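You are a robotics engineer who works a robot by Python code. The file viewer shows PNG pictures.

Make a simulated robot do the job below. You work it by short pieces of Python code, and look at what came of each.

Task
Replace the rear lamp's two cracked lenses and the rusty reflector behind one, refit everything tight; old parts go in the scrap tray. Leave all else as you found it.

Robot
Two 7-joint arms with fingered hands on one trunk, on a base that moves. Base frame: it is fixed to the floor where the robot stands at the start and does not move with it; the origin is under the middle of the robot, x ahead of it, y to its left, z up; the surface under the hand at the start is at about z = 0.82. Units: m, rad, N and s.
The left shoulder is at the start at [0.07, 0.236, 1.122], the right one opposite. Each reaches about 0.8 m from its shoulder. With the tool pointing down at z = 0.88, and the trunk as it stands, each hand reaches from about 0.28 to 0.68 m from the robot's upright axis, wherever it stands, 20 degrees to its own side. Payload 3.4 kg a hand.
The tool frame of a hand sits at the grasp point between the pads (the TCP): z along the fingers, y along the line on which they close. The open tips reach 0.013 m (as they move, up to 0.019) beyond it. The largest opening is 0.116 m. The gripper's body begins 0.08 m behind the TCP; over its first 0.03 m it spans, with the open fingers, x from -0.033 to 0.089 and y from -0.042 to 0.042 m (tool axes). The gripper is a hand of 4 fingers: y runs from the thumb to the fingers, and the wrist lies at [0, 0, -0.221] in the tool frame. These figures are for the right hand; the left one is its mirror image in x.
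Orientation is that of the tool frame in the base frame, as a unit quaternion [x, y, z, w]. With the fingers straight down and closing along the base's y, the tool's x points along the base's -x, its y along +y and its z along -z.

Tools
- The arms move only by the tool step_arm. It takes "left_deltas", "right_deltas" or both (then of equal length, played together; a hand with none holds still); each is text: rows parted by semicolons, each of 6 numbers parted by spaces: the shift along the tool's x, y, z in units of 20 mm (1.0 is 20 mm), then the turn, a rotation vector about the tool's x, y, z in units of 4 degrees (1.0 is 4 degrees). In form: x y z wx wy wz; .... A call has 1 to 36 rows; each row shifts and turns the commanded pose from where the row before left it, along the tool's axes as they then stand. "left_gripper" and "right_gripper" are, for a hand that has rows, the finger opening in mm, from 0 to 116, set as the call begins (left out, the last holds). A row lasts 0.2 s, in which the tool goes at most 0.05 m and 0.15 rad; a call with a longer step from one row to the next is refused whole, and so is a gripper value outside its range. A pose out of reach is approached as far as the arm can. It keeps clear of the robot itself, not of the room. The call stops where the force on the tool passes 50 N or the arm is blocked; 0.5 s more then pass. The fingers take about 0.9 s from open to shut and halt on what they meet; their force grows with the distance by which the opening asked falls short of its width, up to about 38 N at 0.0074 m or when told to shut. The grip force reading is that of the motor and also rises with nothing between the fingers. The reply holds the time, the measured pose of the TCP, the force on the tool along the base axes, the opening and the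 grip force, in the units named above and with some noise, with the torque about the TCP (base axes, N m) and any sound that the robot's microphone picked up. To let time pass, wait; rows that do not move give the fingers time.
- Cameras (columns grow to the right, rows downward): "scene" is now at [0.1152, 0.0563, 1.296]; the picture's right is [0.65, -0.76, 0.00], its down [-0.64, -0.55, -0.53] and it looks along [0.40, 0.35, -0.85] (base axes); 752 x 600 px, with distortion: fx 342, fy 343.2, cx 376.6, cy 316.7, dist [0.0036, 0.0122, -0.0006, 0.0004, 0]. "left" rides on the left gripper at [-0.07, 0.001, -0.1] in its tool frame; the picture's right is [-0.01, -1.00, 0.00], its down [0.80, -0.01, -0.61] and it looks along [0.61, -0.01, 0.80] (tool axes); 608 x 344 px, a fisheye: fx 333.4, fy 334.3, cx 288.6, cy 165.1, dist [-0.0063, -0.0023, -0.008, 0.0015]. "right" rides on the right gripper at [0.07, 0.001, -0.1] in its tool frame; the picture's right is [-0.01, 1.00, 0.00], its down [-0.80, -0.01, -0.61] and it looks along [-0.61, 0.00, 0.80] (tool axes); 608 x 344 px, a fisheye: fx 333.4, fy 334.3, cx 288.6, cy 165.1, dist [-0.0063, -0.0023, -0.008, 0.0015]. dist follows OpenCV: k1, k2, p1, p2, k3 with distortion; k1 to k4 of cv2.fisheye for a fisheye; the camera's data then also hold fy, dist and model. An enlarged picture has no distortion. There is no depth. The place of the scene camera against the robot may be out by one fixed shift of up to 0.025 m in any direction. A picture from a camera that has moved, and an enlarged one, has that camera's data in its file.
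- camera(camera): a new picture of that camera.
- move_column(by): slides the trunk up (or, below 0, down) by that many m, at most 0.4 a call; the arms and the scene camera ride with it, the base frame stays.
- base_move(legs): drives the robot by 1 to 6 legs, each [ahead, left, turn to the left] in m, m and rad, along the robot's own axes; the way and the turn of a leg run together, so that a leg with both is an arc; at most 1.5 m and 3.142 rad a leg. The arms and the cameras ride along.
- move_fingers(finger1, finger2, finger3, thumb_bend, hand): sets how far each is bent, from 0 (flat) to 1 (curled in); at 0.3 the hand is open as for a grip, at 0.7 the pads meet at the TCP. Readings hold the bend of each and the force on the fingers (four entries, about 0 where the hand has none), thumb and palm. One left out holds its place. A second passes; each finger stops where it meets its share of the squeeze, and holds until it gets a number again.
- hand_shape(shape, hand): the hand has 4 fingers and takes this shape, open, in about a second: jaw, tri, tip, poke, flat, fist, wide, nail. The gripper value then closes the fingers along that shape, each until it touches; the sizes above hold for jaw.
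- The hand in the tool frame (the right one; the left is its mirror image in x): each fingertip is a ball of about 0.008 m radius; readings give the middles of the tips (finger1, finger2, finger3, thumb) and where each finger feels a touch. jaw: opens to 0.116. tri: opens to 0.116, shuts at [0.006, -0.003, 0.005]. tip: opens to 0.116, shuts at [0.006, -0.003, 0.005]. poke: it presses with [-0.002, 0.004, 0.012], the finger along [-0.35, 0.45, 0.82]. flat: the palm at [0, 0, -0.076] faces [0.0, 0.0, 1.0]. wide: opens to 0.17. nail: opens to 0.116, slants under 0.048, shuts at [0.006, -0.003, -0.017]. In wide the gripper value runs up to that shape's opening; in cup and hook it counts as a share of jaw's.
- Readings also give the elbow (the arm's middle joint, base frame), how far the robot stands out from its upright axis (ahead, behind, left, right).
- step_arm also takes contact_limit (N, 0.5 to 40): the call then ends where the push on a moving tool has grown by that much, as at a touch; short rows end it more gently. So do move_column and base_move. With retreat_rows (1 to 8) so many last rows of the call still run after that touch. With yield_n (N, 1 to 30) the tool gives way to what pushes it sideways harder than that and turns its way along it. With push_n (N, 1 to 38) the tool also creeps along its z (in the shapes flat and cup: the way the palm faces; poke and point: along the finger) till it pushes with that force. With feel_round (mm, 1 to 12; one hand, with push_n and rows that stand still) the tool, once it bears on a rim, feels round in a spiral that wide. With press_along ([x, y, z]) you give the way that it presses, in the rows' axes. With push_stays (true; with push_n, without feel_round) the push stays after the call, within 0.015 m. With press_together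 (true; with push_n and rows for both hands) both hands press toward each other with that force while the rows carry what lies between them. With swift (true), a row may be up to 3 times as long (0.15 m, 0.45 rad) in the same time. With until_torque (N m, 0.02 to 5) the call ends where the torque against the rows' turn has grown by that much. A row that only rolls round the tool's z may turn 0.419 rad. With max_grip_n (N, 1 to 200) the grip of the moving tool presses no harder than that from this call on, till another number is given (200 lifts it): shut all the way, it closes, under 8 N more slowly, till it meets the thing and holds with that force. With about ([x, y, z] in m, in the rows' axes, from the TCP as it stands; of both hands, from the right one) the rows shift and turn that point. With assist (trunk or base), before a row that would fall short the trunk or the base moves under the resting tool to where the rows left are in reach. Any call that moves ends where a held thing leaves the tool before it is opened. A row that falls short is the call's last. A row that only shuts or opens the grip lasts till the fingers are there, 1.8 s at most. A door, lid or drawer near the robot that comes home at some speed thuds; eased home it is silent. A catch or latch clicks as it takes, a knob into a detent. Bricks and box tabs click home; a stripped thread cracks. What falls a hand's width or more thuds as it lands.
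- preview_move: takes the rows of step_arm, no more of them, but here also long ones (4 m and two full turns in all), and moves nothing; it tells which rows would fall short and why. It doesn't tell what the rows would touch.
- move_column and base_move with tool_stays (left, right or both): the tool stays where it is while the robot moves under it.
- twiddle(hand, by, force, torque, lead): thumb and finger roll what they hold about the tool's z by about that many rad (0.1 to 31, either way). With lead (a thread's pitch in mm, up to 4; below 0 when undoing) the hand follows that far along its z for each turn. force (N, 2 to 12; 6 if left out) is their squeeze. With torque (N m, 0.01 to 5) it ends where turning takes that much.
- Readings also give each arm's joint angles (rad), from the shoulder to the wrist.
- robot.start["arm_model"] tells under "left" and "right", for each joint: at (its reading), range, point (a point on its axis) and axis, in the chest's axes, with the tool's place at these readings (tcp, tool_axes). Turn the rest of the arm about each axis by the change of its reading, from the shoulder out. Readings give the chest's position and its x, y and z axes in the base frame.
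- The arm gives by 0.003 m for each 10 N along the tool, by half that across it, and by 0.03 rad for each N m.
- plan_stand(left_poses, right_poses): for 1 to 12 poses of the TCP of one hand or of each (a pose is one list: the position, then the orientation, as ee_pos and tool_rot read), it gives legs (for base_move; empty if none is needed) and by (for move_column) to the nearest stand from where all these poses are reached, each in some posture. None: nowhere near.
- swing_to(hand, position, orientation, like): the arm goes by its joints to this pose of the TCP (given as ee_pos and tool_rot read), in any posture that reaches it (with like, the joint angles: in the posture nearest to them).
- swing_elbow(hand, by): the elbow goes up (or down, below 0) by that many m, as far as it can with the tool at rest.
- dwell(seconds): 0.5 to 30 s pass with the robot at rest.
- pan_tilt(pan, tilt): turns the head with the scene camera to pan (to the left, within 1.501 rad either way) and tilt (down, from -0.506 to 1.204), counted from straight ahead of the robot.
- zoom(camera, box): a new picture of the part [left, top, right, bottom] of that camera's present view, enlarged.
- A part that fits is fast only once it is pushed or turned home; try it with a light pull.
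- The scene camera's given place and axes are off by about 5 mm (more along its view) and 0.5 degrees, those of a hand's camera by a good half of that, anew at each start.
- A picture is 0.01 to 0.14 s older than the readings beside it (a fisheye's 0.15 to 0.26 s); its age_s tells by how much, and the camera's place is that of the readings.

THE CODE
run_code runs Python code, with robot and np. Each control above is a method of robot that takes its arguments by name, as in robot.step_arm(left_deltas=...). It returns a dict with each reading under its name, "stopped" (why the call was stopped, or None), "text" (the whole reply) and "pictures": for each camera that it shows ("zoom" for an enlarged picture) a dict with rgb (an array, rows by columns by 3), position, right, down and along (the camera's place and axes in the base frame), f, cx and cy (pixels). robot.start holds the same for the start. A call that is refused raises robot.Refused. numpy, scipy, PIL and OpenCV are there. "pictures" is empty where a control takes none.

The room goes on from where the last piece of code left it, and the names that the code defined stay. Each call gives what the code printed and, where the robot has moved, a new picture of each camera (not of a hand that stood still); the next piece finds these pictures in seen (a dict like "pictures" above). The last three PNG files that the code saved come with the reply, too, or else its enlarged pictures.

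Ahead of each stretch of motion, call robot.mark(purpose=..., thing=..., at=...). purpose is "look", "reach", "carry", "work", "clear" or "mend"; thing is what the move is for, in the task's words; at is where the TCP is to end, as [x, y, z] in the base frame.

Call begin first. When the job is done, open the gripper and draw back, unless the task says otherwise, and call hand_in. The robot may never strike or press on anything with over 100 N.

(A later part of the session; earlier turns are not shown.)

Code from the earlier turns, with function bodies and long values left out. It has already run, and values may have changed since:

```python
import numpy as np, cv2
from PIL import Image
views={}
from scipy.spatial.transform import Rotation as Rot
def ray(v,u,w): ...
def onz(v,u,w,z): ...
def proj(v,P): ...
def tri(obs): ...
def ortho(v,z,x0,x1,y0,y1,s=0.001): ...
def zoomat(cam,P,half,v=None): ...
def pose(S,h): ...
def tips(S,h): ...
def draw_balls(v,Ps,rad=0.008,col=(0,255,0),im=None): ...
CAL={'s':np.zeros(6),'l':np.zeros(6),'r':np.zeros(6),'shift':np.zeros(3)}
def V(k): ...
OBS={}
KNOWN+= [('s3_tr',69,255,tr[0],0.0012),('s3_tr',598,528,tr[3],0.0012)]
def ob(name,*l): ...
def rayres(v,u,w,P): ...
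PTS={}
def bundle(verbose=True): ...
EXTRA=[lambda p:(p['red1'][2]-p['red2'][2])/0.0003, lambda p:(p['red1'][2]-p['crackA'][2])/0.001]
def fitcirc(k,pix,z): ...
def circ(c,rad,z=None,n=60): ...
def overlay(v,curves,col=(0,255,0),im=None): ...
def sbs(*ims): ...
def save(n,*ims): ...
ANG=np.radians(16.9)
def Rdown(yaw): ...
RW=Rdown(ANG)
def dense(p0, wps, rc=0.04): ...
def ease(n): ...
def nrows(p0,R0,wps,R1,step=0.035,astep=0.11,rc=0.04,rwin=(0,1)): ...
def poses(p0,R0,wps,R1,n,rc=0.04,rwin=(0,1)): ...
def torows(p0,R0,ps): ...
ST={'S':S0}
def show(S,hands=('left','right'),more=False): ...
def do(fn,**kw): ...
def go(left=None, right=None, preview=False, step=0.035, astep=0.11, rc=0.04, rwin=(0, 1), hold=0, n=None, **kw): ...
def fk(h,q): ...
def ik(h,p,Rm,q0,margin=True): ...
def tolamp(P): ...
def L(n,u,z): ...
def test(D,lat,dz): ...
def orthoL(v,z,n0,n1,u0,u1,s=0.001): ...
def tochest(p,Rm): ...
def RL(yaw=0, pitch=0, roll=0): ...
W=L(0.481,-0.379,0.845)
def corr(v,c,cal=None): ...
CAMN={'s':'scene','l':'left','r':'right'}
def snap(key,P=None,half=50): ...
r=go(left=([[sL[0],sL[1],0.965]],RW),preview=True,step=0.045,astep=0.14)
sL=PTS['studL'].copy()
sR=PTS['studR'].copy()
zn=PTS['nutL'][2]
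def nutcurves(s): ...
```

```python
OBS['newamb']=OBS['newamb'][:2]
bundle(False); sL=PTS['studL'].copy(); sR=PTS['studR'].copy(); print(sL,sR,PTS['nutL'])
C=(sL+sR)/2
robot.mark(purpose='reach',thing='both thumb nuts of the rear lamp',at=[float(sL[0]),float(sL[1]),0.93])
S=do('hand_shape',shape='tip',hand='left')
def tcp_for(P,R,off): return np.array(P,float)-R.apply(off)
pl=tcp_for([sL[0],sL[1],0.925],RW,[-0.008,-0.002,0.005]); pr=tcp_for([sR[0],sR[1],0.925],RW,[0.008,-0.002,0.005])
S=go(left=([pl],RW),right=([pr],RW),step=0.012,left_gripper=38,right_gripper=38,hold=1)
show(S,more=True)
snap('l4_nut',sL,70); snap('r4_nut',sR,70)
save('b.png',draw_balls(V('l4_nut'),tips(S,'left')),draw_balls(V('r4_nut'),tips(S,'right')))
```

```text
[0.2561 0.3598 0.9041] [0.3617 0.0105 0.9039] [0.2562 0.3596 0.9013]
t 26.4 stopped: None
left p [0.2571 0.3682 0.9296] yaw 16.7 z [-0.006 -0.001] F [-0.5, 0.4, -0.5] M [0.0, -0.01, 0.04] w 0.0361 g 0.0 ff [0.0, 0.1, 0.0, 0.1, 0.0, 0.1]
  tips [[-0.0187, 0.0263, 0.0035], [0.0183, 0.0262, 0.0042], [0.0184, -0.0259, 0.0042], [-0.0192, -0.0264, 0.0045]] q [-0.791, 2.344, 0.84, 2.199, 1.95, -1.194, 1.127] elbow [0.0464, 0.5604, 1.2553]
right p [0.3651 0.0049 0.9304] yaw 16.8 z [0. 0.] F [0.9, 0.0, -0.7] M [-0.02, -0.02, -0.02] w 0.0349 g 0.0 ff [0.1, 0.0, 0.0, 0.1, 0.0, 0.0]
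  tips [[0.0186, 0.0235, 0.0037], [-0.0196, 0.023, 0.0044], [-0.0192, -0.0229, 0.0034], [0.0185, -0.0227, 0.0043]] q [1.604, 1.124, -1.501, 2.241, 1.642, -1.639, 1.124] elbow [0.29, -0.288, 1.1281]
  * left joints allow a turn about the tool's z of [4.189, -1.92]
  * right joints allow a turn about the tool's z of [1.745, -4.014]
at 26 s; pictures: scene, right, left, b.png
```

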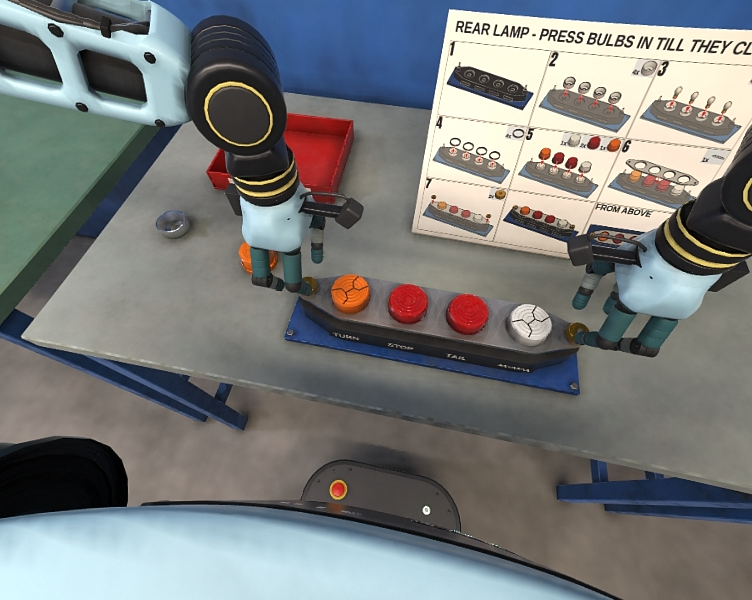

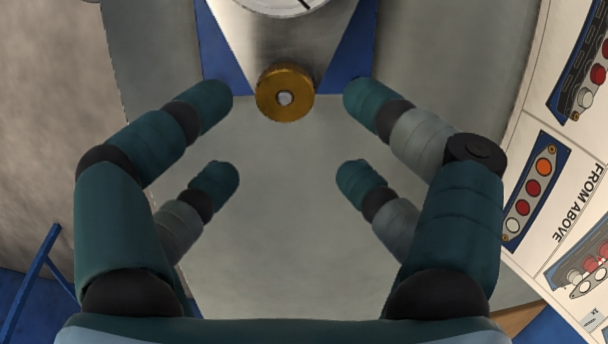

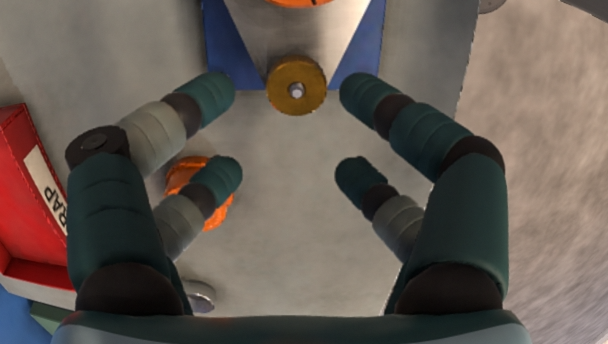

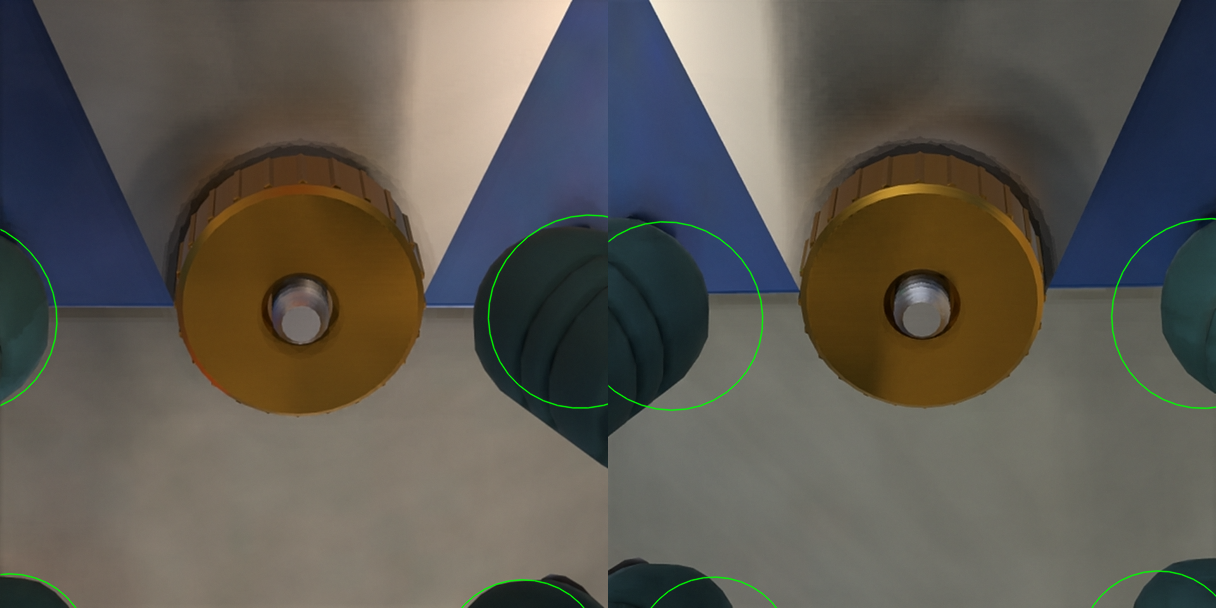

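```python
print(ST['S']['text'])
r=robot.camera(camera='right'); print(r.keys()); print(r['text'])
snap('s8_l',tips(ST['S'],'left').mean(0)+[0,0,0.03],62); snap('s8_r',tips(ST['S'],'right').mean(0)+[0,0,0.03],70)
save('a.png',views['s8_l']['rgb'],views['s8_r']['rgb'])
```

```text
t: 26.4
left_ee_pos: [0.2571, 0.3682, 0.9296]
left_tool_rot: [0.597, 0.803, -0.002, -0.002]
left_contact_force: [-0.5, 0.4, -0.5]
left_moment: [0.0, -0.01, 0.04]
left_width: 0.0361
left_gripper_force: 0.0
left_shape: tip
left_bend: [0.57, 0.57, 0.58, 0.58]
left_finger forces: [0.0, 0.1, 0.0, 0.1, 0.0, 0.1]
left_fingertips: [[-0.0187, 0.0263, 0.0035], [0.0183, 0.0262, 0.0042], [0.0184, -0.0259, 0.0042], [-0.0192, -0.0264, 0.0045]]
left_joint angles: [-0.791, 2.344, 0.84, 2.199, 1.95, -1.194, 1.127]
left_elbow: [0.0464, 0.5604, 1.2553]
right_ee_pos: [0.3651, 0.0049, 0.9304]
right_tool_rot: [0.596, 0.803, 0.0, 0.0]
right_contact_force: [0.9, 0.0, -0.7]
right_moment: [-0.02, -0.02, -0.02]
right_width: 0.0349
right_gripper_force: 0.0
right_shape: tip
right_bend: [0.6, 0.6, 0.6, 0.58]
right_finger forces: [0.1, 0.0, 0.0, 0.1, 0.0, 0.0]
right_fingertips: [[0.0186, 0.0235, 0.0037], [-0.0196, 0.023, 0.0044], [-0.0192, -0.0229, 0.0034], [0.0185, -0.0227, 0.0043]]
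right_joint angles: [1.604, 1.124, -1.501, 2.241, 1.642, -1.639, 1.124]
right_elbow: [0.29, -0.288, 1.1281]
left joints allow a turn about the tool's z of: [4.189, -1.92]
right joints allow a turn about the tool's z of: [1.745, -4.014]
trunk travel left (down, up): [-0.628, 0.312]
robot x, y, heading: [-0.0512, 0.1, 0.296]
stands out: [0.437, 0.263, 0.491, 0.533]
chest position: [-0.0517, 0.0967, 1.1233]
chest axes: [[0.9562, 0.2928, -0.0011], [-0.2928, 0.9562, 0.0001], [0.0011, 0.0002, 1.0]]
head pan, tilt: [0.202, 1.08]
dict_keys(['stopped', 'text', 'taken', 'pictures'])
taken
at 26 s; pictures: a.png
```

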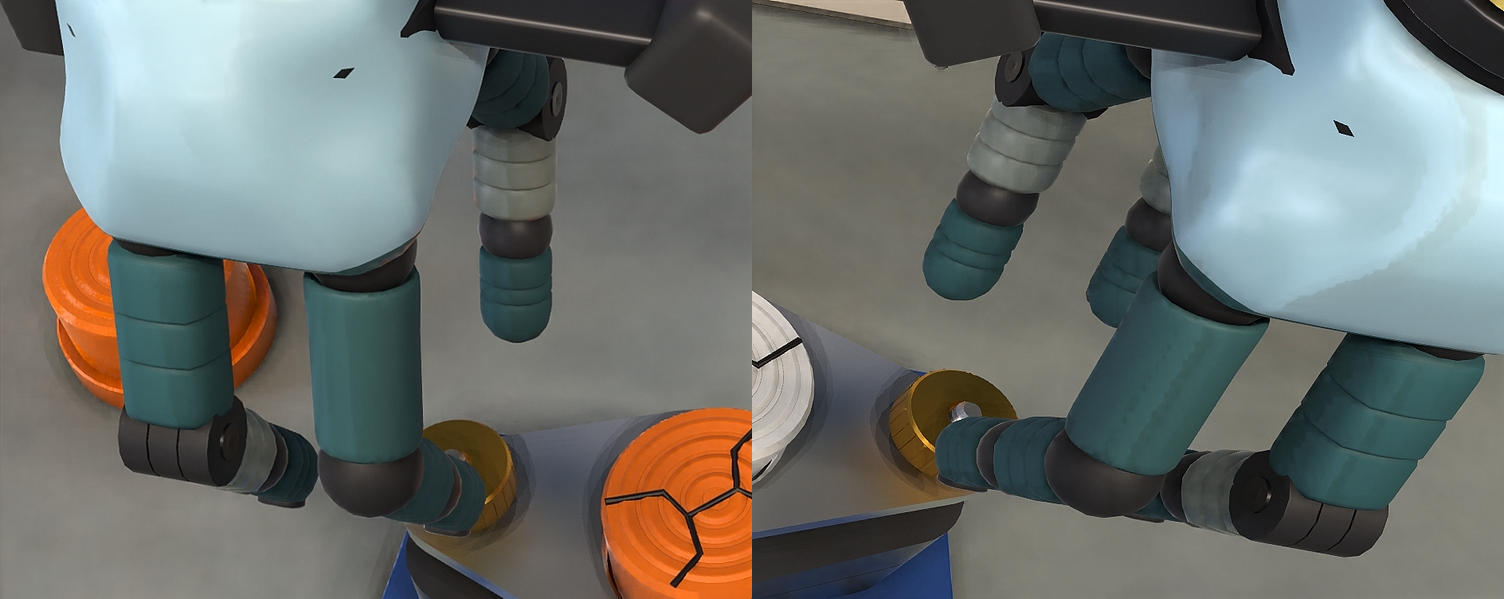

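```python
S=ST['S']
snap('r4'); snap('l4')
def totool(S,h,P): p,R=pose(S,h); return R.inv().apply(np.array(P)-p)
def on_toolx(k,S,h,u,w,x):
    o,d=ray(V(k),u,w); p,R=pose(S,h); o=R.inv().apply(o-p); d=R.inv().apply(d); return o+d*(x-o[0])/d[0]
for nm,uv in [('tip',(213,97)),('dip',(178,123)),('pip',(103,168)),('tip1',(362,97)),('dip1',(397,120)),('pip1',(476,160))]:
    print(nm,on_toolx('r4',S,'right',*uv,0.019))
ob('studL',('l4_nut',301,324)); ob('studR',('r4_nut',313,320))
ob('nutL',('l4_nut',300,304)); ob('nutR',('r4_nut',314,300))
bundle()
for rows in ['0 0 0 0 0 -5.9;'*3,'0 0 -0.005 0 0 -5.9;'*3]:
    for kw in ({},{'about':[0.019,0,0]}):
        try: print(robot.preview_move(right_deltas=rows.rstrip(';'),**kw)['text'][:200])
        except Exception as e: print('ERR',kw,e)
```

```text
tip [ 0.019  -0.0274  0.0075]
dip [ 0.019  -0.0357 -0.0109]
pip [ 0.019  -0.0529 -0.0346]
tip1 [0.019  0.0272 0.0064]
dip1 [ 0.019   0.0359 -0.0101]
pip1 [ 0.019   0.0554 -0.0321]
{'s': array([-0.001 , -0.001 ,  0.0046, -0.0017,  0.0034,  0.0049]), 'l': array([ 0.0003,  0.003 , -0.0005,  0.0021, -0.0057, -0.0019]), 'r': array([-0.0002,  0.001 , -0.0035, -0.0007, -0.0005,  0.0011]), 'shift': array([ 0.0028, -0.0016,  0.0126])}
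studL [0.2562 0.3599 0.9037] sd [0.0003 0.0004 0.0007] [0.2, 0.4, 0.4, 0.2, 0.0]
red1 [0.2977 0.2239 0.9055] sd [0.0005 0.0005 0.0008] [0.1, 0.1]
red2 [0.3212 0.1473 0.9054] sd [0.0006 0.0005 0.0009] [0.2, 0.3]
boltNL [0.204  0.3698 0.8324] sd [0.0005 0.0005 0.001 ] [0.0, 0.3, 0.3]
crackA [0.2617 0.322  0.9062] sd [0.0004 0.0004 0.0007] [0.0, 0.2, 0.2]
newamb [0.2947 0.4994 0.8522] sd [0.0006 0.0007 0.0012] [0.2, 0.2]
newref [0.2811 0.6788 0.8396] sd [0.001  0.0026 0.0024] [0.1, 0.1]
studR [0.3618 0.0105 0.9034] sd [0.0004 0.0004 0.0007] [0.2, 0.7, 0.5, 0.9, 0.2]
nutL [0.2563 0.3596 0.9008] sd [0.0003 0.0004 0.0007] [0.5, 0.2, 0.1, 0.2, 0.5]
nutR [0.3621 0.0109 0.9007] sd [0.0005 0.0005 0.0007] [0.3, 0.1, 0.5, 0.8]
known [0.9, 1.2, 0.3, 1.6, 1.3, 0.9, 0.6, 0.9, 1.5, 0.8, 1.1, 1.1, 1.2, 0.7]
every row is in reach
right fingertips at the last pose, as now bent (base frame): [[0.347, 0.029, 0.927], [0.385, 0.027, 0.927], [0.383, -0.019, 0.927], [0.346, -0.017, 0.927]]
every row is in reach
right fingertips at the last pose, as now bent (base frame): [[0.361, 0.046, 0.927], [0.399, 0.045, 0.927], [0.397, -0.001, 0.927], [0.359, 0.0, 0.927]]
every row is in reach
right fingertips at the last pose, as now bent (base frame): [[0.347, 0.029, 0.927], [0.385, 0.027, 0.927], [0.383, -0.019, 0.927], [0.346, -0.017, 0.927]]
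every row is in reach
right fingertips at the last pose, as now bent (base frame): [[0.361, 0.046, 0.927], [0.399, 0.045, 0.927], [0.397, -0.001, 0.927], [0.359, 0.0, 0.927]]
at 26 s; pictures: scene
```

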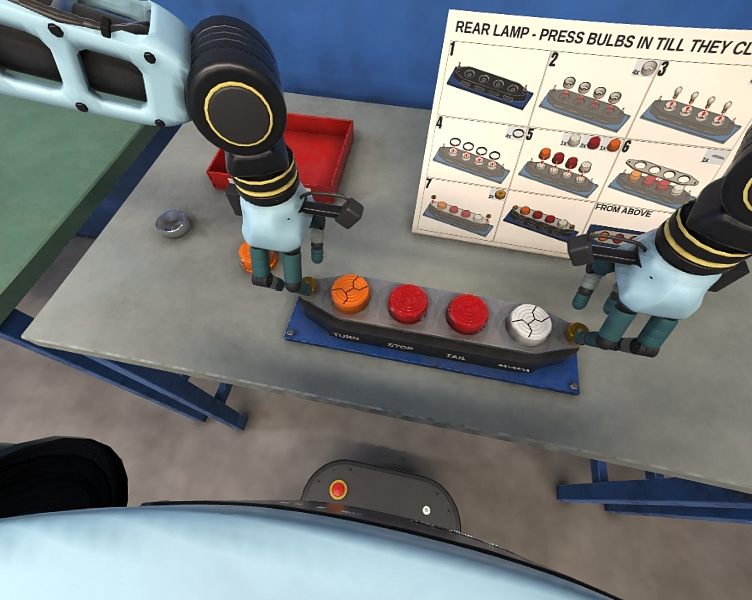

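```python
import time
PIN={'right':np.array([0.0187,0,0.004]),'left':np.array([-0.019,0,0.004])}
NUT={'left':(PTS['studL']+PTS['nutL'])/2,'right':(PTS['studR']+PTS['nutR'])/2}
def pinch(S,h): t=tips(S,h); return (t[0]+t[3])/2
def Ry(d): return Rdown(ANG+np.radians(d))
def at_pinch(h,xy,z,d): return tcp_for([xy[0],xy[1],z],Ry(d),PIN[h])
robot.mark(purpose='reach',thing='both thumb nuts of the rear lamp',at=at_pinch('right',NUT['right'],0.899,-75).round(4).tolist())
S=go(left=([at_pinch('left',NUT['left'],0.917,-75)],Ry(-75)),right=([at_pinch('right',NUT['right'],0.917,-75)],Ry(-75)),astep=0.14,left_gripper=34,right_gripper=34,hold=1)
show(S,more=True)
for h in NUT: print(h,pinch(S,h),NUT[h])
snap('l5_nut',sL,70); snap('r5_nut',sR,70)
save('b.png',overlay(V('l5_nut'),[circ(NUT['left'],0.013,0.900)],im=draw_balls(V('l5_nut'),tips(S,'left'))),overlay(V('r5_nut'),[circ(NUT['right'],0.013,0.900)],im=draw_balls(V('r5_nut'),tips(S,'right'))))
```

```text
t 29.4 stopped: None
left p [0.2712 0.3698 0.9212] yaw -58.1 z [-0.004  0.001] F [-0.6, -0.2, -0.7] M [-0.01, 0.03, -0.04] w 0.0326 g 0.2 ff [0.0, 0.0, 0.0, 0.0, 0.0, 0.0]
  tips [[-0.0186, 0.0245, 0.0061], [0.0192, 0.0249, 0.0046], [0.0182, -0.025, 0.0057], [-0.0192, -0.0249, 0.0049]] q [-0.939, 2.325, 0.955, 2.143, 1.869, -1.253, -0.168] elbow [0.0561, 0.5705, 1.2292]
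right p [0.3471 0.0007 0.921 ] yaw -57.7 z [-0.003  0.003] F [1.0, -0.4, -0.5] M [-0.01, -0.01, -0.01] w 0.0324 g 0.0 ff [0.1, 0.1, 0.1, 0.0, 0.1, 0.0]
  tips [[0.0186, 0.025, 0.006], [-0.0187, 0.0253, 0.0043], [-0.0197, -0.0248, 0.0057], [0.0186, -0.0249, 0.0048]] q [1.595, 1.161, -1.525, 2.318, 1.628, -1.611, 2.463] elbow [0.2815, -0.2978, 1.1292]
  * left joints allow a turn about the tool's z of [2.793, -3.316]
  * right joints allow a turn about the tool's z of [0.524, -5.411]
left [0.255  0.36   0.9158] [0.2563 0.3598 0.9022]
right [0.3628 0.0106 0.9156] [0.3619 0.0107 0.9021]
at 29 s; pictures: scene, right, left, b.png
```

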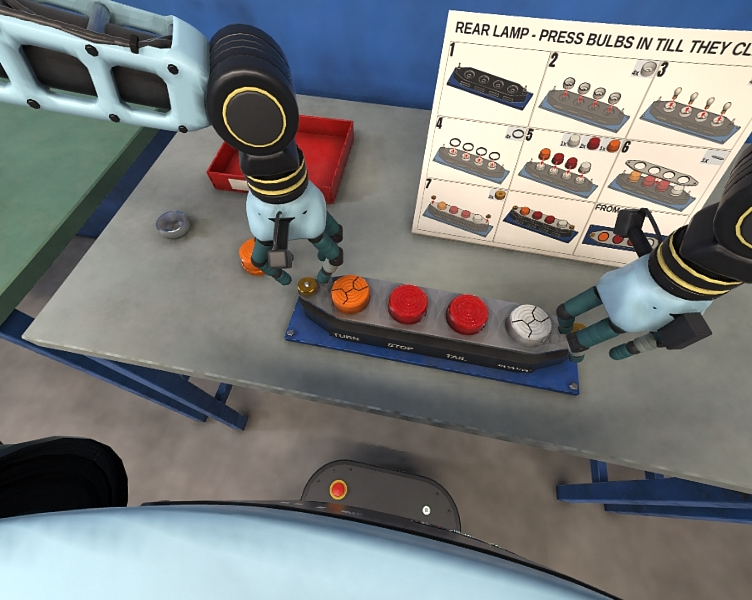

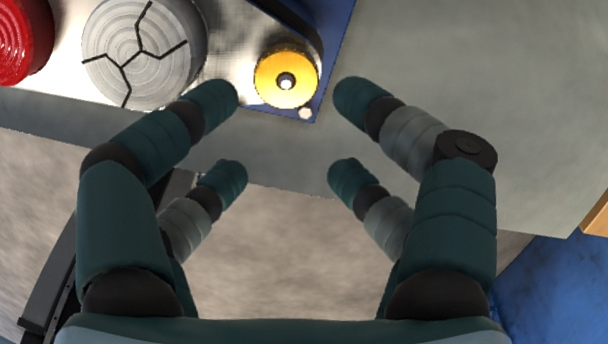

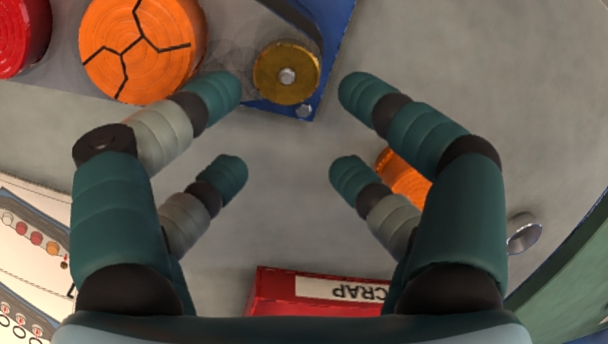

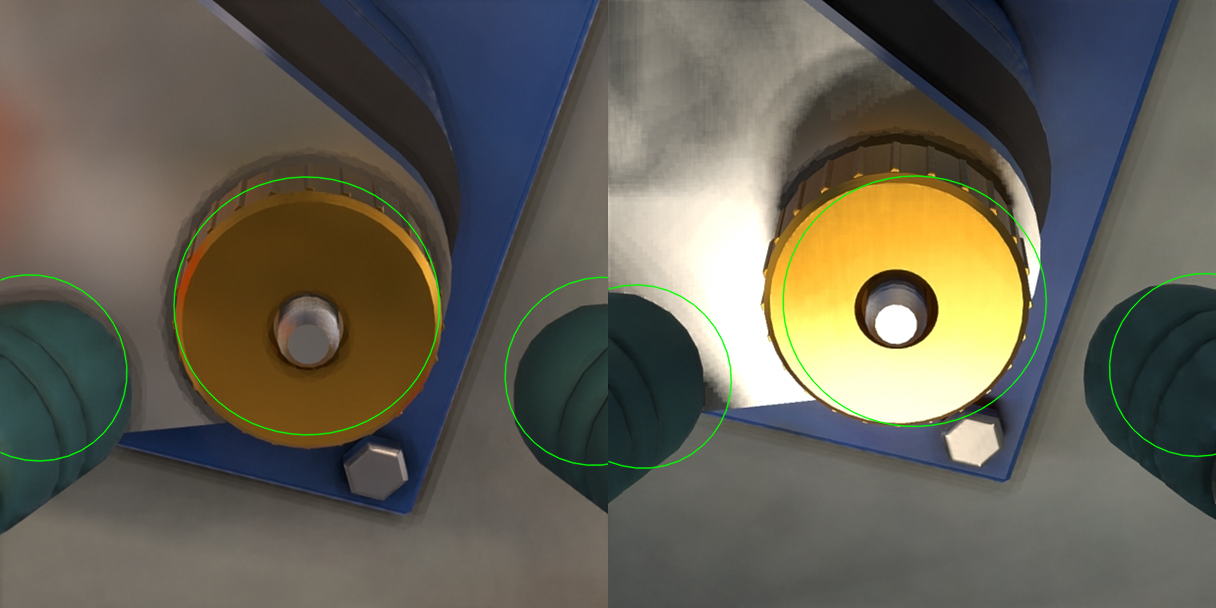

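```python
ob('studL',('l5_nut',309,345)); ob('studR',('r5_nut',288,323))
ob('nutL',('l5_nut',310,322)); ob('nutR',('r5_nut',289,304))
S5=ST['S']
for k,h,i,d in [('l5_nut','left',0,(4,25)),('l5_nut','left',3,(9,25)),('r5_nut','right',3,(-29,8)),('r5_nut','right',0,(-26,10))]:
    T=tips(S5,h); uv=proj(V(k),T[i])[0]+d; KNOWN.append((k,uv[0],uv[1],T[i],0.001))
KNOWN[:]=[(k,u,w,P,0.0018 if k[:2] in('l0','r0') else s) for k,u,w,P,s in KNOWN]
bundle()
for h,k1,k2 in [('left',('l4_nut',301,324),('l5_nut',309,345)),('right',('r4_nut',313,320),('r5_nut',288,323))]:
    print(h,tri([(V(k1[0]),*k1[1:]),(V(k2[0]),*k2[1:])]))
```

```text
{'s': array([-0.0015, -0.0011,  0.0035,  0.0001,  0.0042,  0.0044]), 'l': array([-0.0007,  0.0026,  0.    ,  0.0023, -0.0026, -0.0018]), 'r': array([ 0.0014,  0.0008, -0.0033,  0.0005, -0.0052, -0.0003]), 'shift': array([ 0.0035, -0.0014,  0.0105])}
studL [0.2569 0.36   0.9037] sd [0.0003 0.0003 0.0006] [0.1, 0.4, 0.5, 0.4, 0.3, 0.7]
red1 [0.2982 0.2242 0.9054] sd [0.0005 0.0005 0.0009] [0.1, 0.1]
red2 [0.3217 0.1477 0.9053] sd [0.0006 0.0005 0.0009] [0.1, 0.2]
boltNL [0.2047 0.3699 0.8325] sd [0.0005 0.0005 0.0009] [0.1, 0.3, 0.4]
crackA [0.2622 0.3223 0.906 ] sd [0.0004 0.0004 0.0007] [0.1, 0.1, 0.3]
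newamb [0.2952 0.4993 0.8525] sd [0.0006 0.0008 0.0011] [0.2, 0.2]
newref [0.2815 0.6774 0.8404] sd [0.001  0.0027 0.0024] [0.1, 0.1]
studR [0.3623 0.0112 0.9034] sd [0.0003 0.0003 0.0006] [0.2, 0.8, 0.6, 1.3, 0.5, 0.5]
nutL [0.2568 0.3597 0.9006] sd [0.0003 0.0003 0.0006] [0.7, 0.5, 0.3, 0.3, 0.8, 0.2]
nutR [0.3627 0.0116 0.9006] sd [0.0003 0.0003 0.0007] [0.3, 0.1, 0.6, 0.7, 0.3]
known [0.8, 1.4, 0.2, 1.4, 0.9, 0.6, 0.6, 1.4, 1.9, 1.5, 0.7, 0.7, 0.4, 0.9, 1.8, 1.8, 1.5, 1.3]
left (array([0.2572, 0.3597, 0.9045]), [0.0003, 0.0003])
right (array([0.3625, 0.012 , 0.9049]), [0.0002, 0.0002])
at 29 s; pictures: none, as the robot has not moved
```

```python
NUT={'left':np.array([0.2570,0.3598]),'right':np.array([0.3626,0.0117])}
PIN={'right':np.array([0.0186,0,0.005]),'left':np.array([-0.0189,0,0.005])}
def line(h,pts,R=None,steps=None):
    S=ST['S']; p0,R0=pose(S,h); R=R0 if R is None else R
    return torows(p0,R0,[(np.array(p,float),R) for p in pts])
for h in ('right','left'):
    robot.mark(purpose='reach',thing=h+' thumb nut of the rear lamp',at=at_pinch(h,NUT[h],0.899,-75).round(4).tolist())
    pts=[at_pinch(h,NUT[h],z,-75) for z in (0.911,0.906,0.903,0.9015,0.900,0.899,0.898,0.897,0.896)]
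    S=do('step_arm',**{h+'_deltas':line(h,pts,Ry(-75))},contact_limit=2.0)
    show(S,[h],more=True); print(pinch(S,h),tips(S,h)[:,2])
```

```text
t 31.6 stopped: None
right p [0.3459 0.0016 0.9025] yaw -58.1 z [0.006 0.002] F [0.4, 1.0, 0.6] M [0.03, -0.02, 0.02] w 0.0326 g 0.1 ff [0.0, 0.0, 0.0, 0.1, 0.0, 0.0]
  tips [[0.0186, 0.025, 0.006], [-0.0187, 0.0253, 0.0043], [-0.0197, -0.0248, 0.0057], [0.0186, -0.0249, 0.0048]] q [1.557, 1.161, -1.553, 2.33, 1.562, -1.576, 2.482] elbow [0.2824, -0.2986, 1.1212]
  * right joints allow a turn about the tool's z of [0.524, -5.411]
[0.3617 0.0114 0.8972] [0.8966 0.8981 0.8966 0.8978]
t 33.6 stopped: None
left p [0.2747 0.3692 0.9022] yaw -58.1 z [ 0.005 -0.003] F [0.6, -0.9, 1.9] M [-0.02, 0.03, 0.0] w 0.033 g 0.1 ff [0.0, 0.0, 0.0, 0.0, 0.0, 0.1]
  tips [[-0.0186, 0.0245, 0.0061], [0.0192, 0.0249, 0.0046], [0.0182, -0.025, 0.0057], [-0.0192, -0.0249, 0.0049]] q [-0.972, 2.335, 0.927, 2.142, 1.822, -1.201, -0.152] elbow [0.0654, 0.5709, 1.224]
  * left joints allow a turn about the tool's z of [2.793, -3.142]
[0.2586 0.3594 0.8966] [0.8962 0.8978 0.8964 0.8971]
at 34 s; pictures: scene, right, left
```

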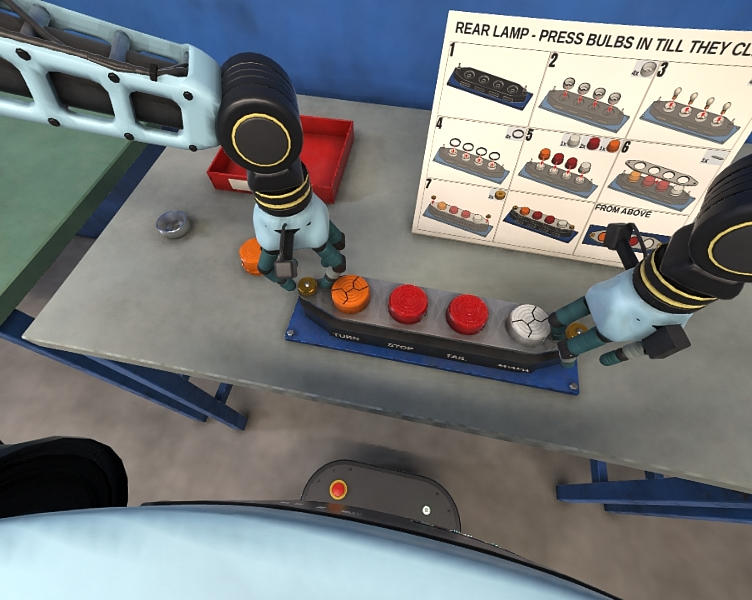

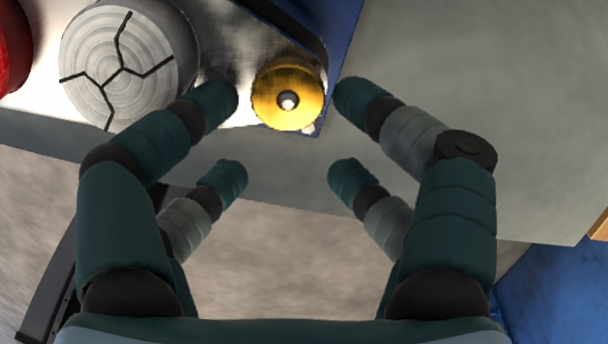

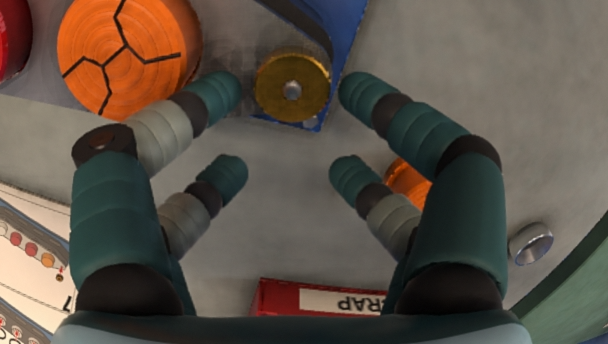

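```python
h='right'
robot.mark(purpose='work',thing='undo the right thumb nut',at=at_pinch(h,NUT[h],0.898,-75).round(4).tolist())
pts=[at_pinch(h,NUT[h],0.8982,-75)]*5
S=do('step_arm',right_deltas=line(h,pts,Ry(-75)),right_gripper=0,max_grip_n=24)
show(S,more=True); print(pinch(S,h),tips(S,h)[:,2])
```

```text
t 35.2 stopped: None
left p [0.2727 0.3706 0.9016] yaw -58.0 z [ 0.007 -0.009] F [-0.4, -0.3, 2.7] M [0.0, 0.0, -0.03] w 0.0333 g 0.1 ff [0.1, 0.1, 0.0, 0.1, 0.0, 0.0]
  tips [[-0.0186, 0.0245, 0.0061], [0.0192, 0.0249, 0.0046], [0.0182, -0.025, 0.0057], [-0.0192, -0.0249, 0.0049]] q [-0.976, 2.334, 0.923, 2.145, 1.819, -1.194, -0.154] elbow [0.0625, 0.5686, 1.2267]
right p [0.3459 0.0039 0.9058] yaw -58.0 z [ 0.004 -0.001] F [-0.3, 0.3, 5.1] M [-0.05, -0.02, 0.0] w 0.006 g 23.9 ff [0.1, 0.0, 0.0, 0.0, 0.0, 0.0]
  tips [[0.0196, 0.0171, 0.005], [-0.0192, 0.0055, 0.0042], [-0.0194, -0.0059, 0.0037], [0.0182, -0.0131, 0.0054]] q [1.578, 1.152, -1.571, 2.321, 1.574, -1.573, 2.478] elbow [0.2872, -0.2982, 1.1231]
  * left_mean force [0.25, -0.39, 3.83]
  * right_mean force [-0.43, 0.65, 8.84]
  * right joints allow a turn about the tool's z of [0.524, -5.411]
[0.363  0.0122 0.9007] [0.9009 0.9016 0.902  0.9004]
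at 35 s; pictures: scene, right
```

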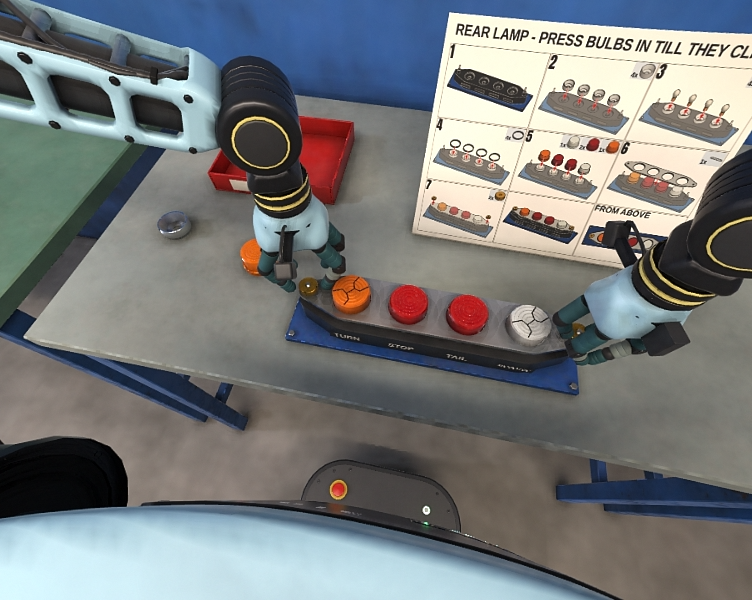

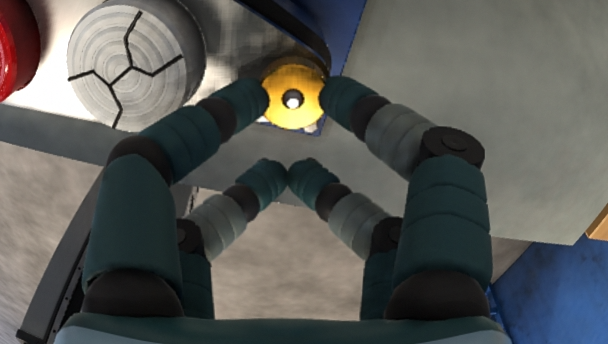

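```python
S=ST['S']; print(S['text'][S['text'].find('right_ee_pos'):])
snap('r6_nut',sR,70); snap('s9_r',sR,40); snap('s9_l',sL,40); snap('l6_nut',sL,70)
save('a.png',views['r6_nut']['rgb'],views['s9_r']['rgb'])
save('b.png',views['l6_nut']['rgb'],views['s9_l']['rgb'])
```

```text
right_ee_pos: [0.3459, 0.0039, 0.9058]
right_tool_rot: [0.961, 0.276, 0.002, 0.001]
right_contact_force: [-0.3, 0.3, 5.1]
right_mean force: [-0.43, 0.65, 8.84]
right_moment: [-0.05, -0.02, 0.0]
right_width: 0.006
right_gripper_force: 23.9
right_shape: tip
right_bend: [0.63, 0.71, 0.71, 0.67]
right_finger forces: [0.1, 0.0, 0.0, 0.0, 0.0, 0.0]
right_fingertips: [[0.0196, 0.0171, 0.005], [-0.0192, 0.0055, 0.0042], [-0.0194, -0.0059, 0.0037], [0.0182, -0.0131, 0.0054]]
right_joint angles: [1.578, 1.152, -1.571, 2.321, 1.574, -1.573, 2.478]
right_elbow: [0.2872, -0.2982, 1.1231]
right joints allow a turn about the tool's z of: [0.524, -5.411]
trunk travel left (down, up): [-0.628, 0.312]
robot x, y, heading: [-0.0512, 0.1001, 0.296]
stands out: [0.448, 0.263, 0.492, 0.534]
chest position: [-0.0535, 0.0986, 1.1246]
chest axes: [[0.9561, 0.2929, 0.0002], [-0.2929, 0.9561, -0.0006], [-0.0003, 0.0005, 1.0]]
head pan, tilt: [0.202, 1.08]
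at 35 s; pictures: a.png, b.png
```

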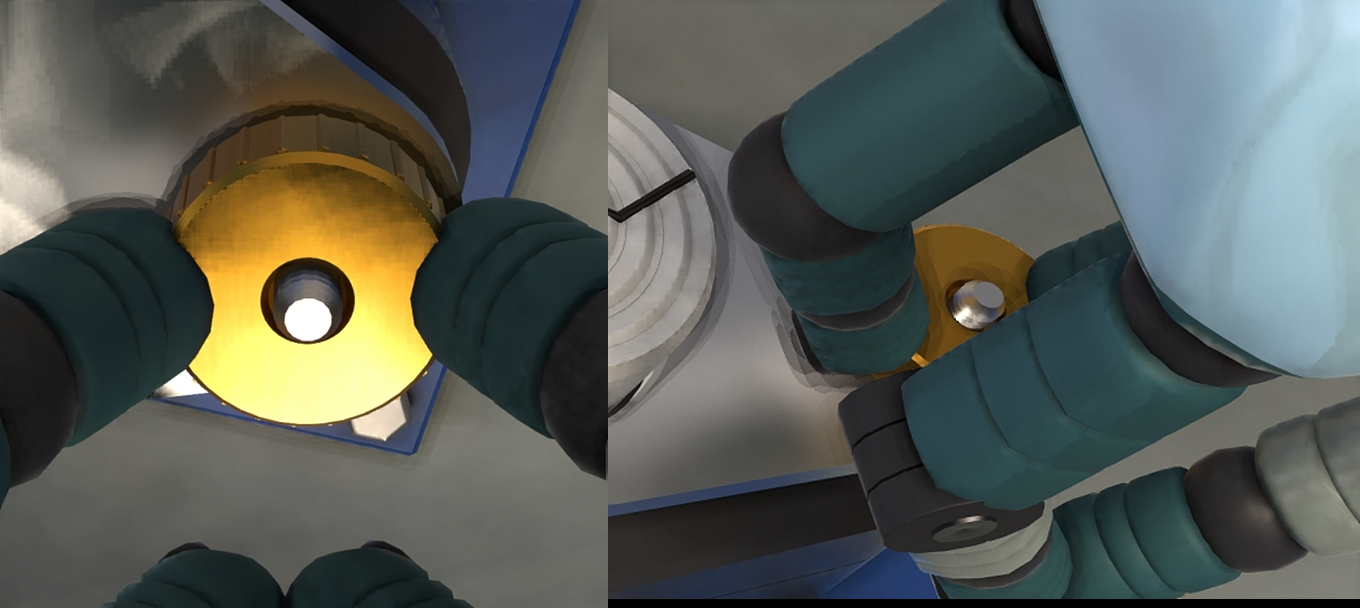

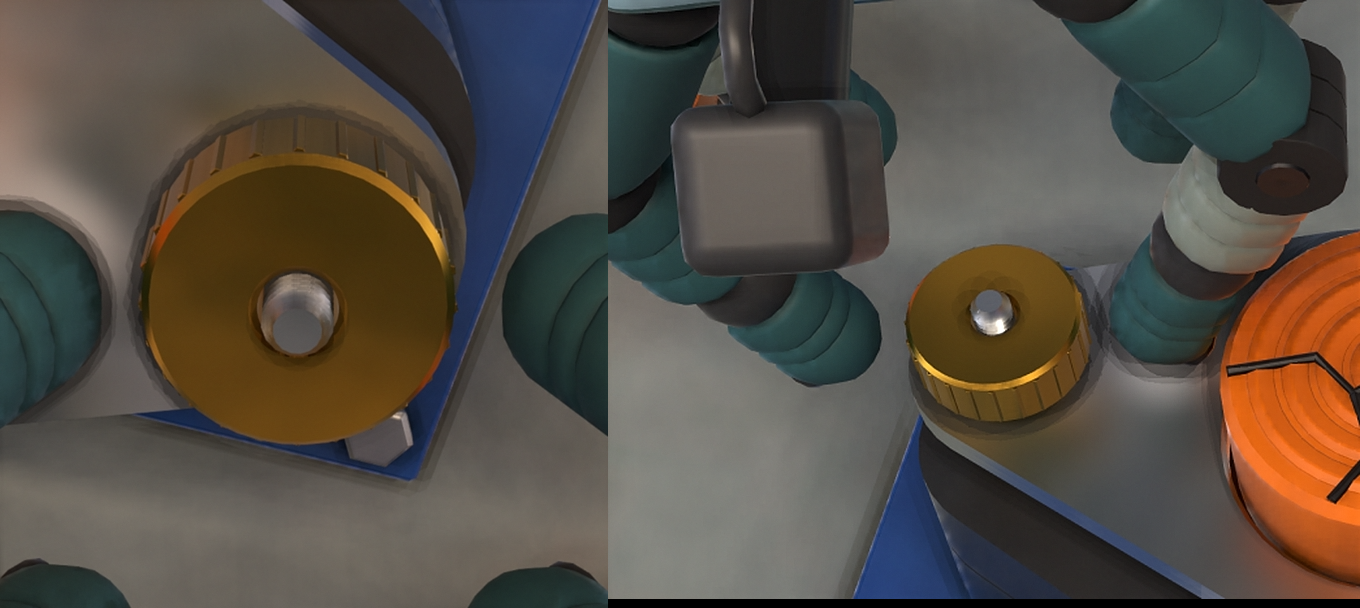

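```python
S=ST['S']
print('nut top',tri([(V('l6_nut'),298,303),(V('s9_l'),996-608,316)]))
print('stud top',tri([(V('l6_nut'),297,329),(V('s9_l'),990-608,302)]))
print('thumb',tri([(V('l6_nut'),594,310),(V('s9_l'),826-608,327)]),tips(S,'left')[3])
print('f1',tri([(V('l6_nut'),8,305),(V('s9_l'),1167-608,307)]),tips(S,'left')[0])
T1=tri([(V('l6_nut'),594,310),(V('s9_l'),826-608,327)])[0]; T2=tri([(V('l6_nut'),8,305),(V('s9_l'),1167-608,307)])[0]
snap('l6_w',sL,120)
save('a.png',draw_balls(V('l6_w'),[T1,T2]),draw_balls(V('s9_l'),[T1,T2]))
snap('r6_w',sR,120); snap('s9_rt',tips(S,'right').mean(0),30)
save('b.png',views['r6_w']['rgb'],views['s9_rt']['rgb'])
```

```text
nut top (array([0.255 , 0.3582, 0.9042]), [0.0002, 0.0002])
stud top (array([0.2553, 0.3586, 0.9076]), [0.0001, 0.0001])
thumb (array([0.2427, 0.3795, 0.9026]), [0.0005, 0.0005]) [0.2432 0.3815 0.8964]
f1 (array([0.2705, 0.339 , 0.8994]), [0.0004, 0.0004]) [0.27   0.3399 0.8957]
at 35 s; pictures: a.png, b.png
```

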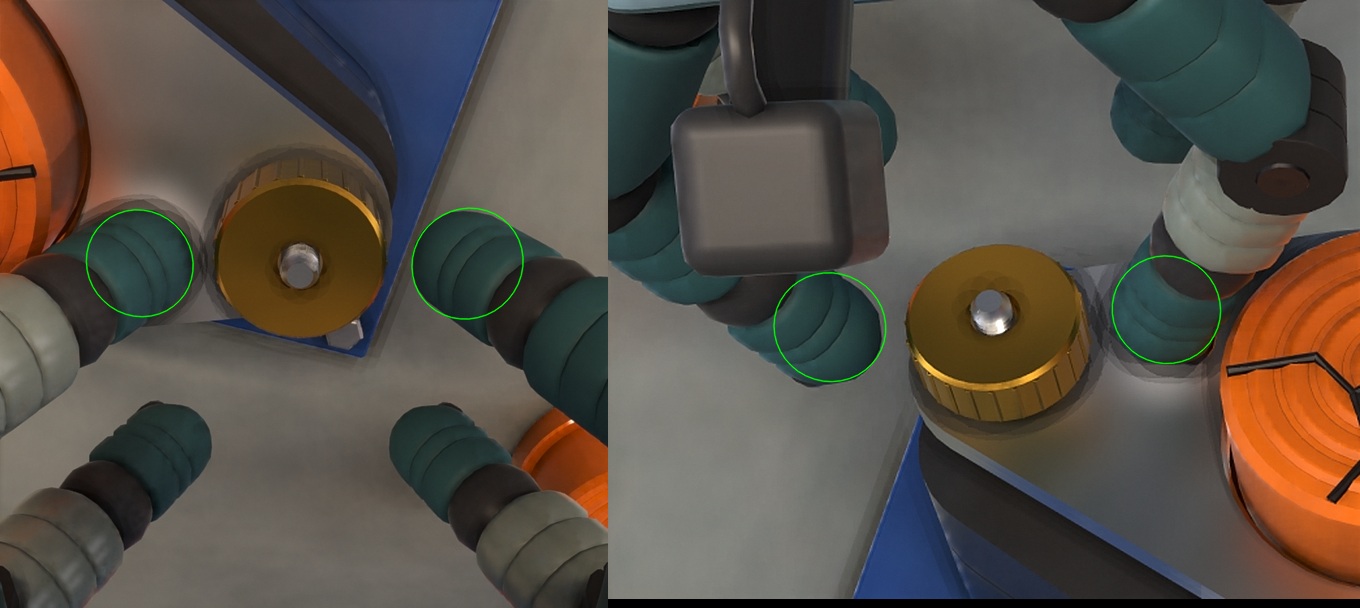

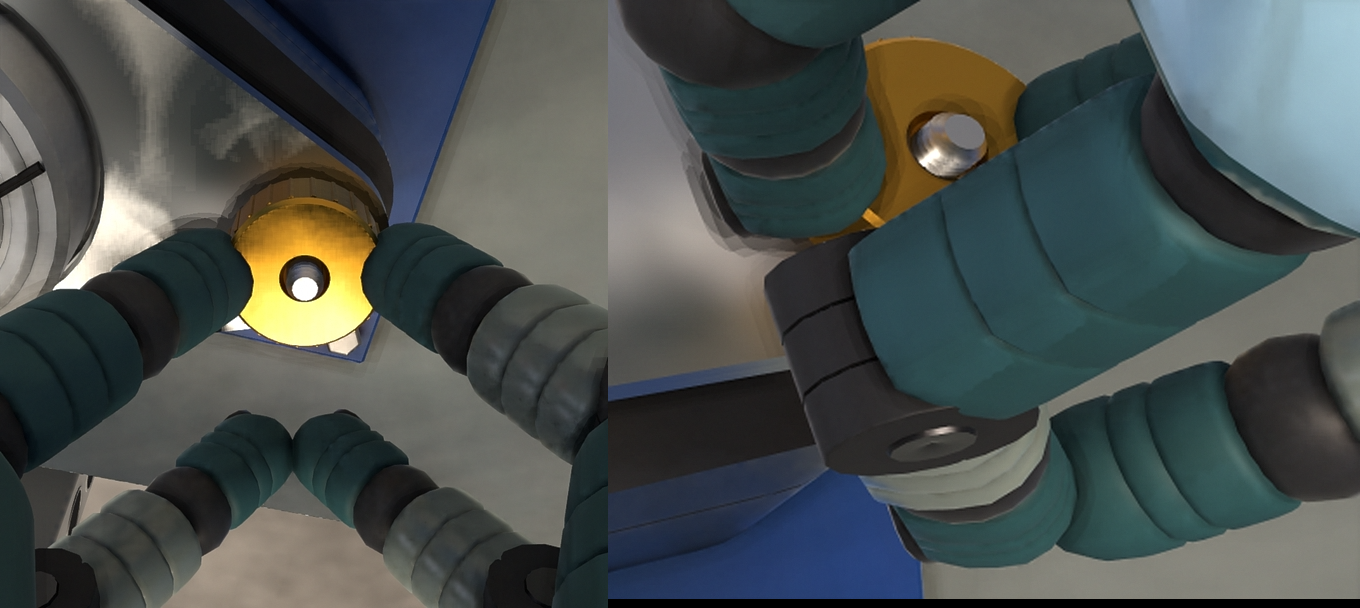

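```python
h='left'
robot.mark(purpose='mend',thing='take the nail pinch for the left thumb nut',at=at_pinch(h,NUT[h],0.922,-45).round(4).tolist())
S=go(left=([at_pinch(h,NUT[h],0.912,-75),at_pinch(h,NUT[h],0.922,-45)],Ry(-45)),step=0.01,rwin=(0.4,1),rc=0.008)
S=do('hand_shape',shape='nail',hand='left')
S=do('step_arm',left_deltas=';'.join(['0 0 0 0 0 0']*3),left_gripper=36)
show(S,['left'],more=True); print(pinch(S,h),tips(S,h)[:,2])
snap('l7_w',sL,120); snap('s10_l',tips(S,'left').mean(0),50)
save('a.png',draw_balls(V('l7_w'),tips(S,'left')),draw_balls(V('s10_l'),tips(S,'left')))
```

```text
t 39.5 stopped: None
left p [0.274  0.3693 0.9023] yaw -58.1 z [ 0.004 -0.001] F [-0.6, -0.3, 0.1] M [0.0, -0.02, 0.01] w 0.0357 g 0.1 ff [0.0, 0.0, 0.0, 0.0, 0.1, 0.0]
  tips [[-0.0189, 0.0256, -0.0168], [0.0194, 0.0253, -0.0163], [0.0185, -0.0246, -0.0155], [-0.0194, -0.0257, -0.0164]] q [-0.977, 2.339, 0.922, 2.14, 1.817, -1.196, -0.154] elbow [0.0644, 0.5683, 1.2227]
  * left_mean force [-0.3, 2.89, 1.95]
  * right_mean force [0.27, -1.53, 14.75]
  * left joints allow a turn about the tool's z of [2.793, -3.142]
  * stops so far 1, the hardest at 65 N
[0.2576 0.3592 0.9188] [0.9191 0.9187 0.9178 0.9186]
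at 39 s; hardest force stop 65 N; pictures: scene, right, a.png
```

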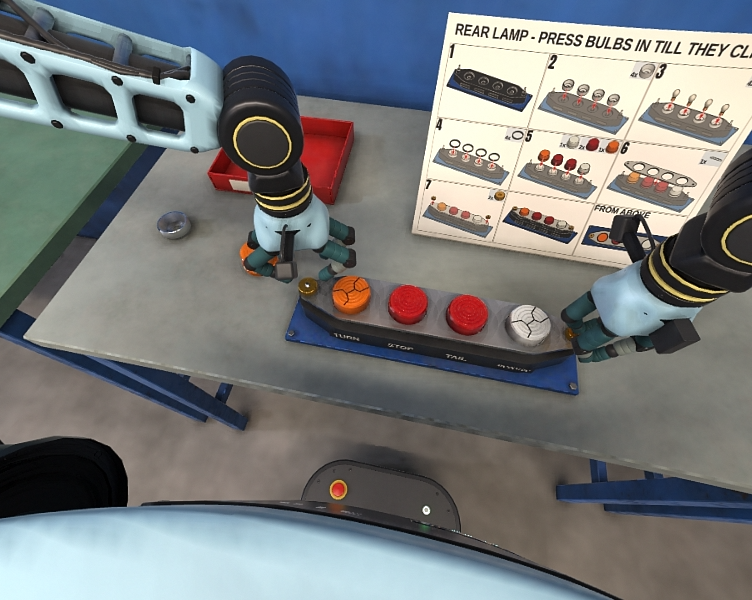

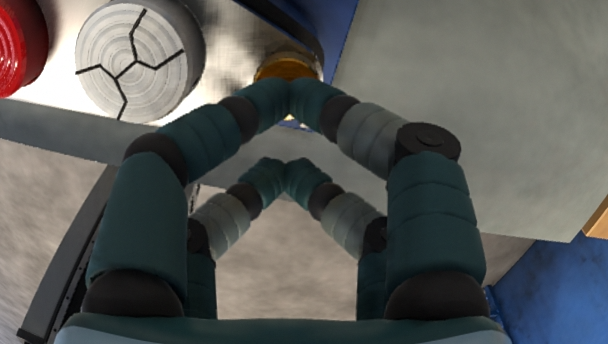

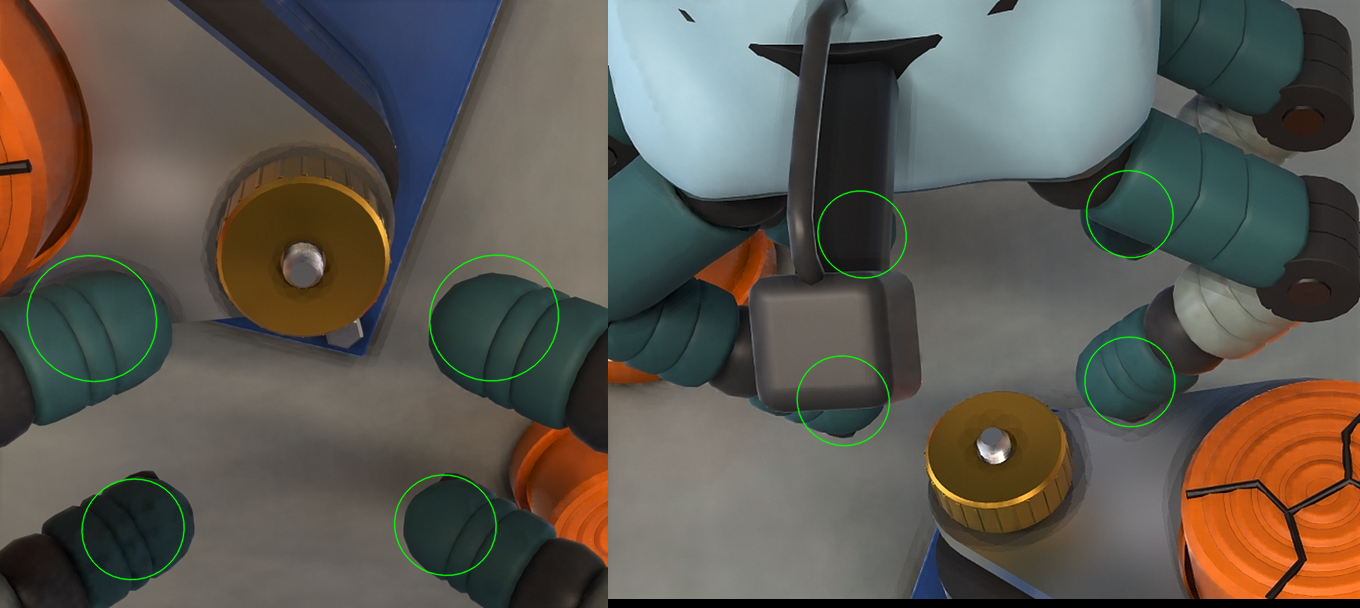

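```python
show(ST['S'],['right'],more=True)
class Stop(Exception): pass
def do(fn,ok=False,**kw):
    S=getattr(robot,fn)(**kw); ST['S']=S
    if S['stopped'] and not ok:
        show(S,more=True); raise Stop(S['stopped'])
    return S
h='right'
robot.mark(purpose='mend',thing='lift the right fingers off the nut',at=at_pinch(h,NUT[h],0.924,-75).round(4).tolist())
S=go(right=([at_pinch(h,NUT[h],0.924,-75)],Ry(-75)),step=0.01)
show(S,more=True)
```

```text
t 39.5 stopped: None
right p [0.3468 0.0024 0.9147] yaw -58.2 z [0.019 0.007] F [0.0, -2.2, 13.4] M [0.05, -0.25, -0.07] w 0.0 g 4.7 ff [0.0, 0.1, 0.0, 0.0, 0.0, 0.1]
  tips [[0.0192, 0.0077, 0.0042], [-0.0186, 0.0036, 0.0047], [-0.0195, -0.008, 0.0063], [0.0189, -0.0038, 0.003]] q [1.593, 1.162, -1.555, 2.33, 1.585, -1.583, 2.48] elbow [0.2821, -0.2982, 1.127]
  * left_mean force [-0.3, 2.89, 1.95]
  * right_mean force [0.27, -1.53, 14.75]
  * left joints allow a turn about the tool's z of [2.793, -3.142]
  * stops so far 1, the hardest at 65 N
t 40.4 stopped: None
left p [0.2767 0.3702 0.9015] yaw -58.1 z [ 0.004 -0.001] F [0.2, -0.5, 0.2] M [0.02, -0.01, 0.01] w 0.0357 g 0.2 ff [0.0, 0.0, 0.0, 0.0, 0.0, 0.0]
  tips [[-0.0189, 0.0256, -0.0168], [0.0194, 0.0253, -0.0163], [0.0185, -0.0246, -0.0155], [-0.0194, -0.0257, -0.0164]] q [-0.977, 2.34, 0.923, 2.138, 1.817, -1.194, -0.154] elbow [0.0658, 0.5684, 1.2272]
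right p [0.3489 0.0016 0.9233] yaw -58.3 z [-0.007 -0.006] F [-0.1, 0.9, -0.9] M [0.02, 0.02, 0.01] w 0.0 g 10.7 ff [0.0, 0.0, 0.0, 0.1, 0.0, 0.0]
  tips [[0.0188, 0.006, 0.0043], [-0.0186, 0.0036, 0.0047], [-0.0195, -0.008, 0.0063], [0.0187, -0.0054, 0.0047]] q [1.607, 1.145, -1.536, 2.304, 1.635, -1.62, 2.473] elbow [0.2863, -0.2936, 1.1316]
  * right joints allow a turn about the tool's z of [0.524, -5.411]
  * stops so far 1, the hardest at 65 N
at 40 s; pictures: scene, right
```

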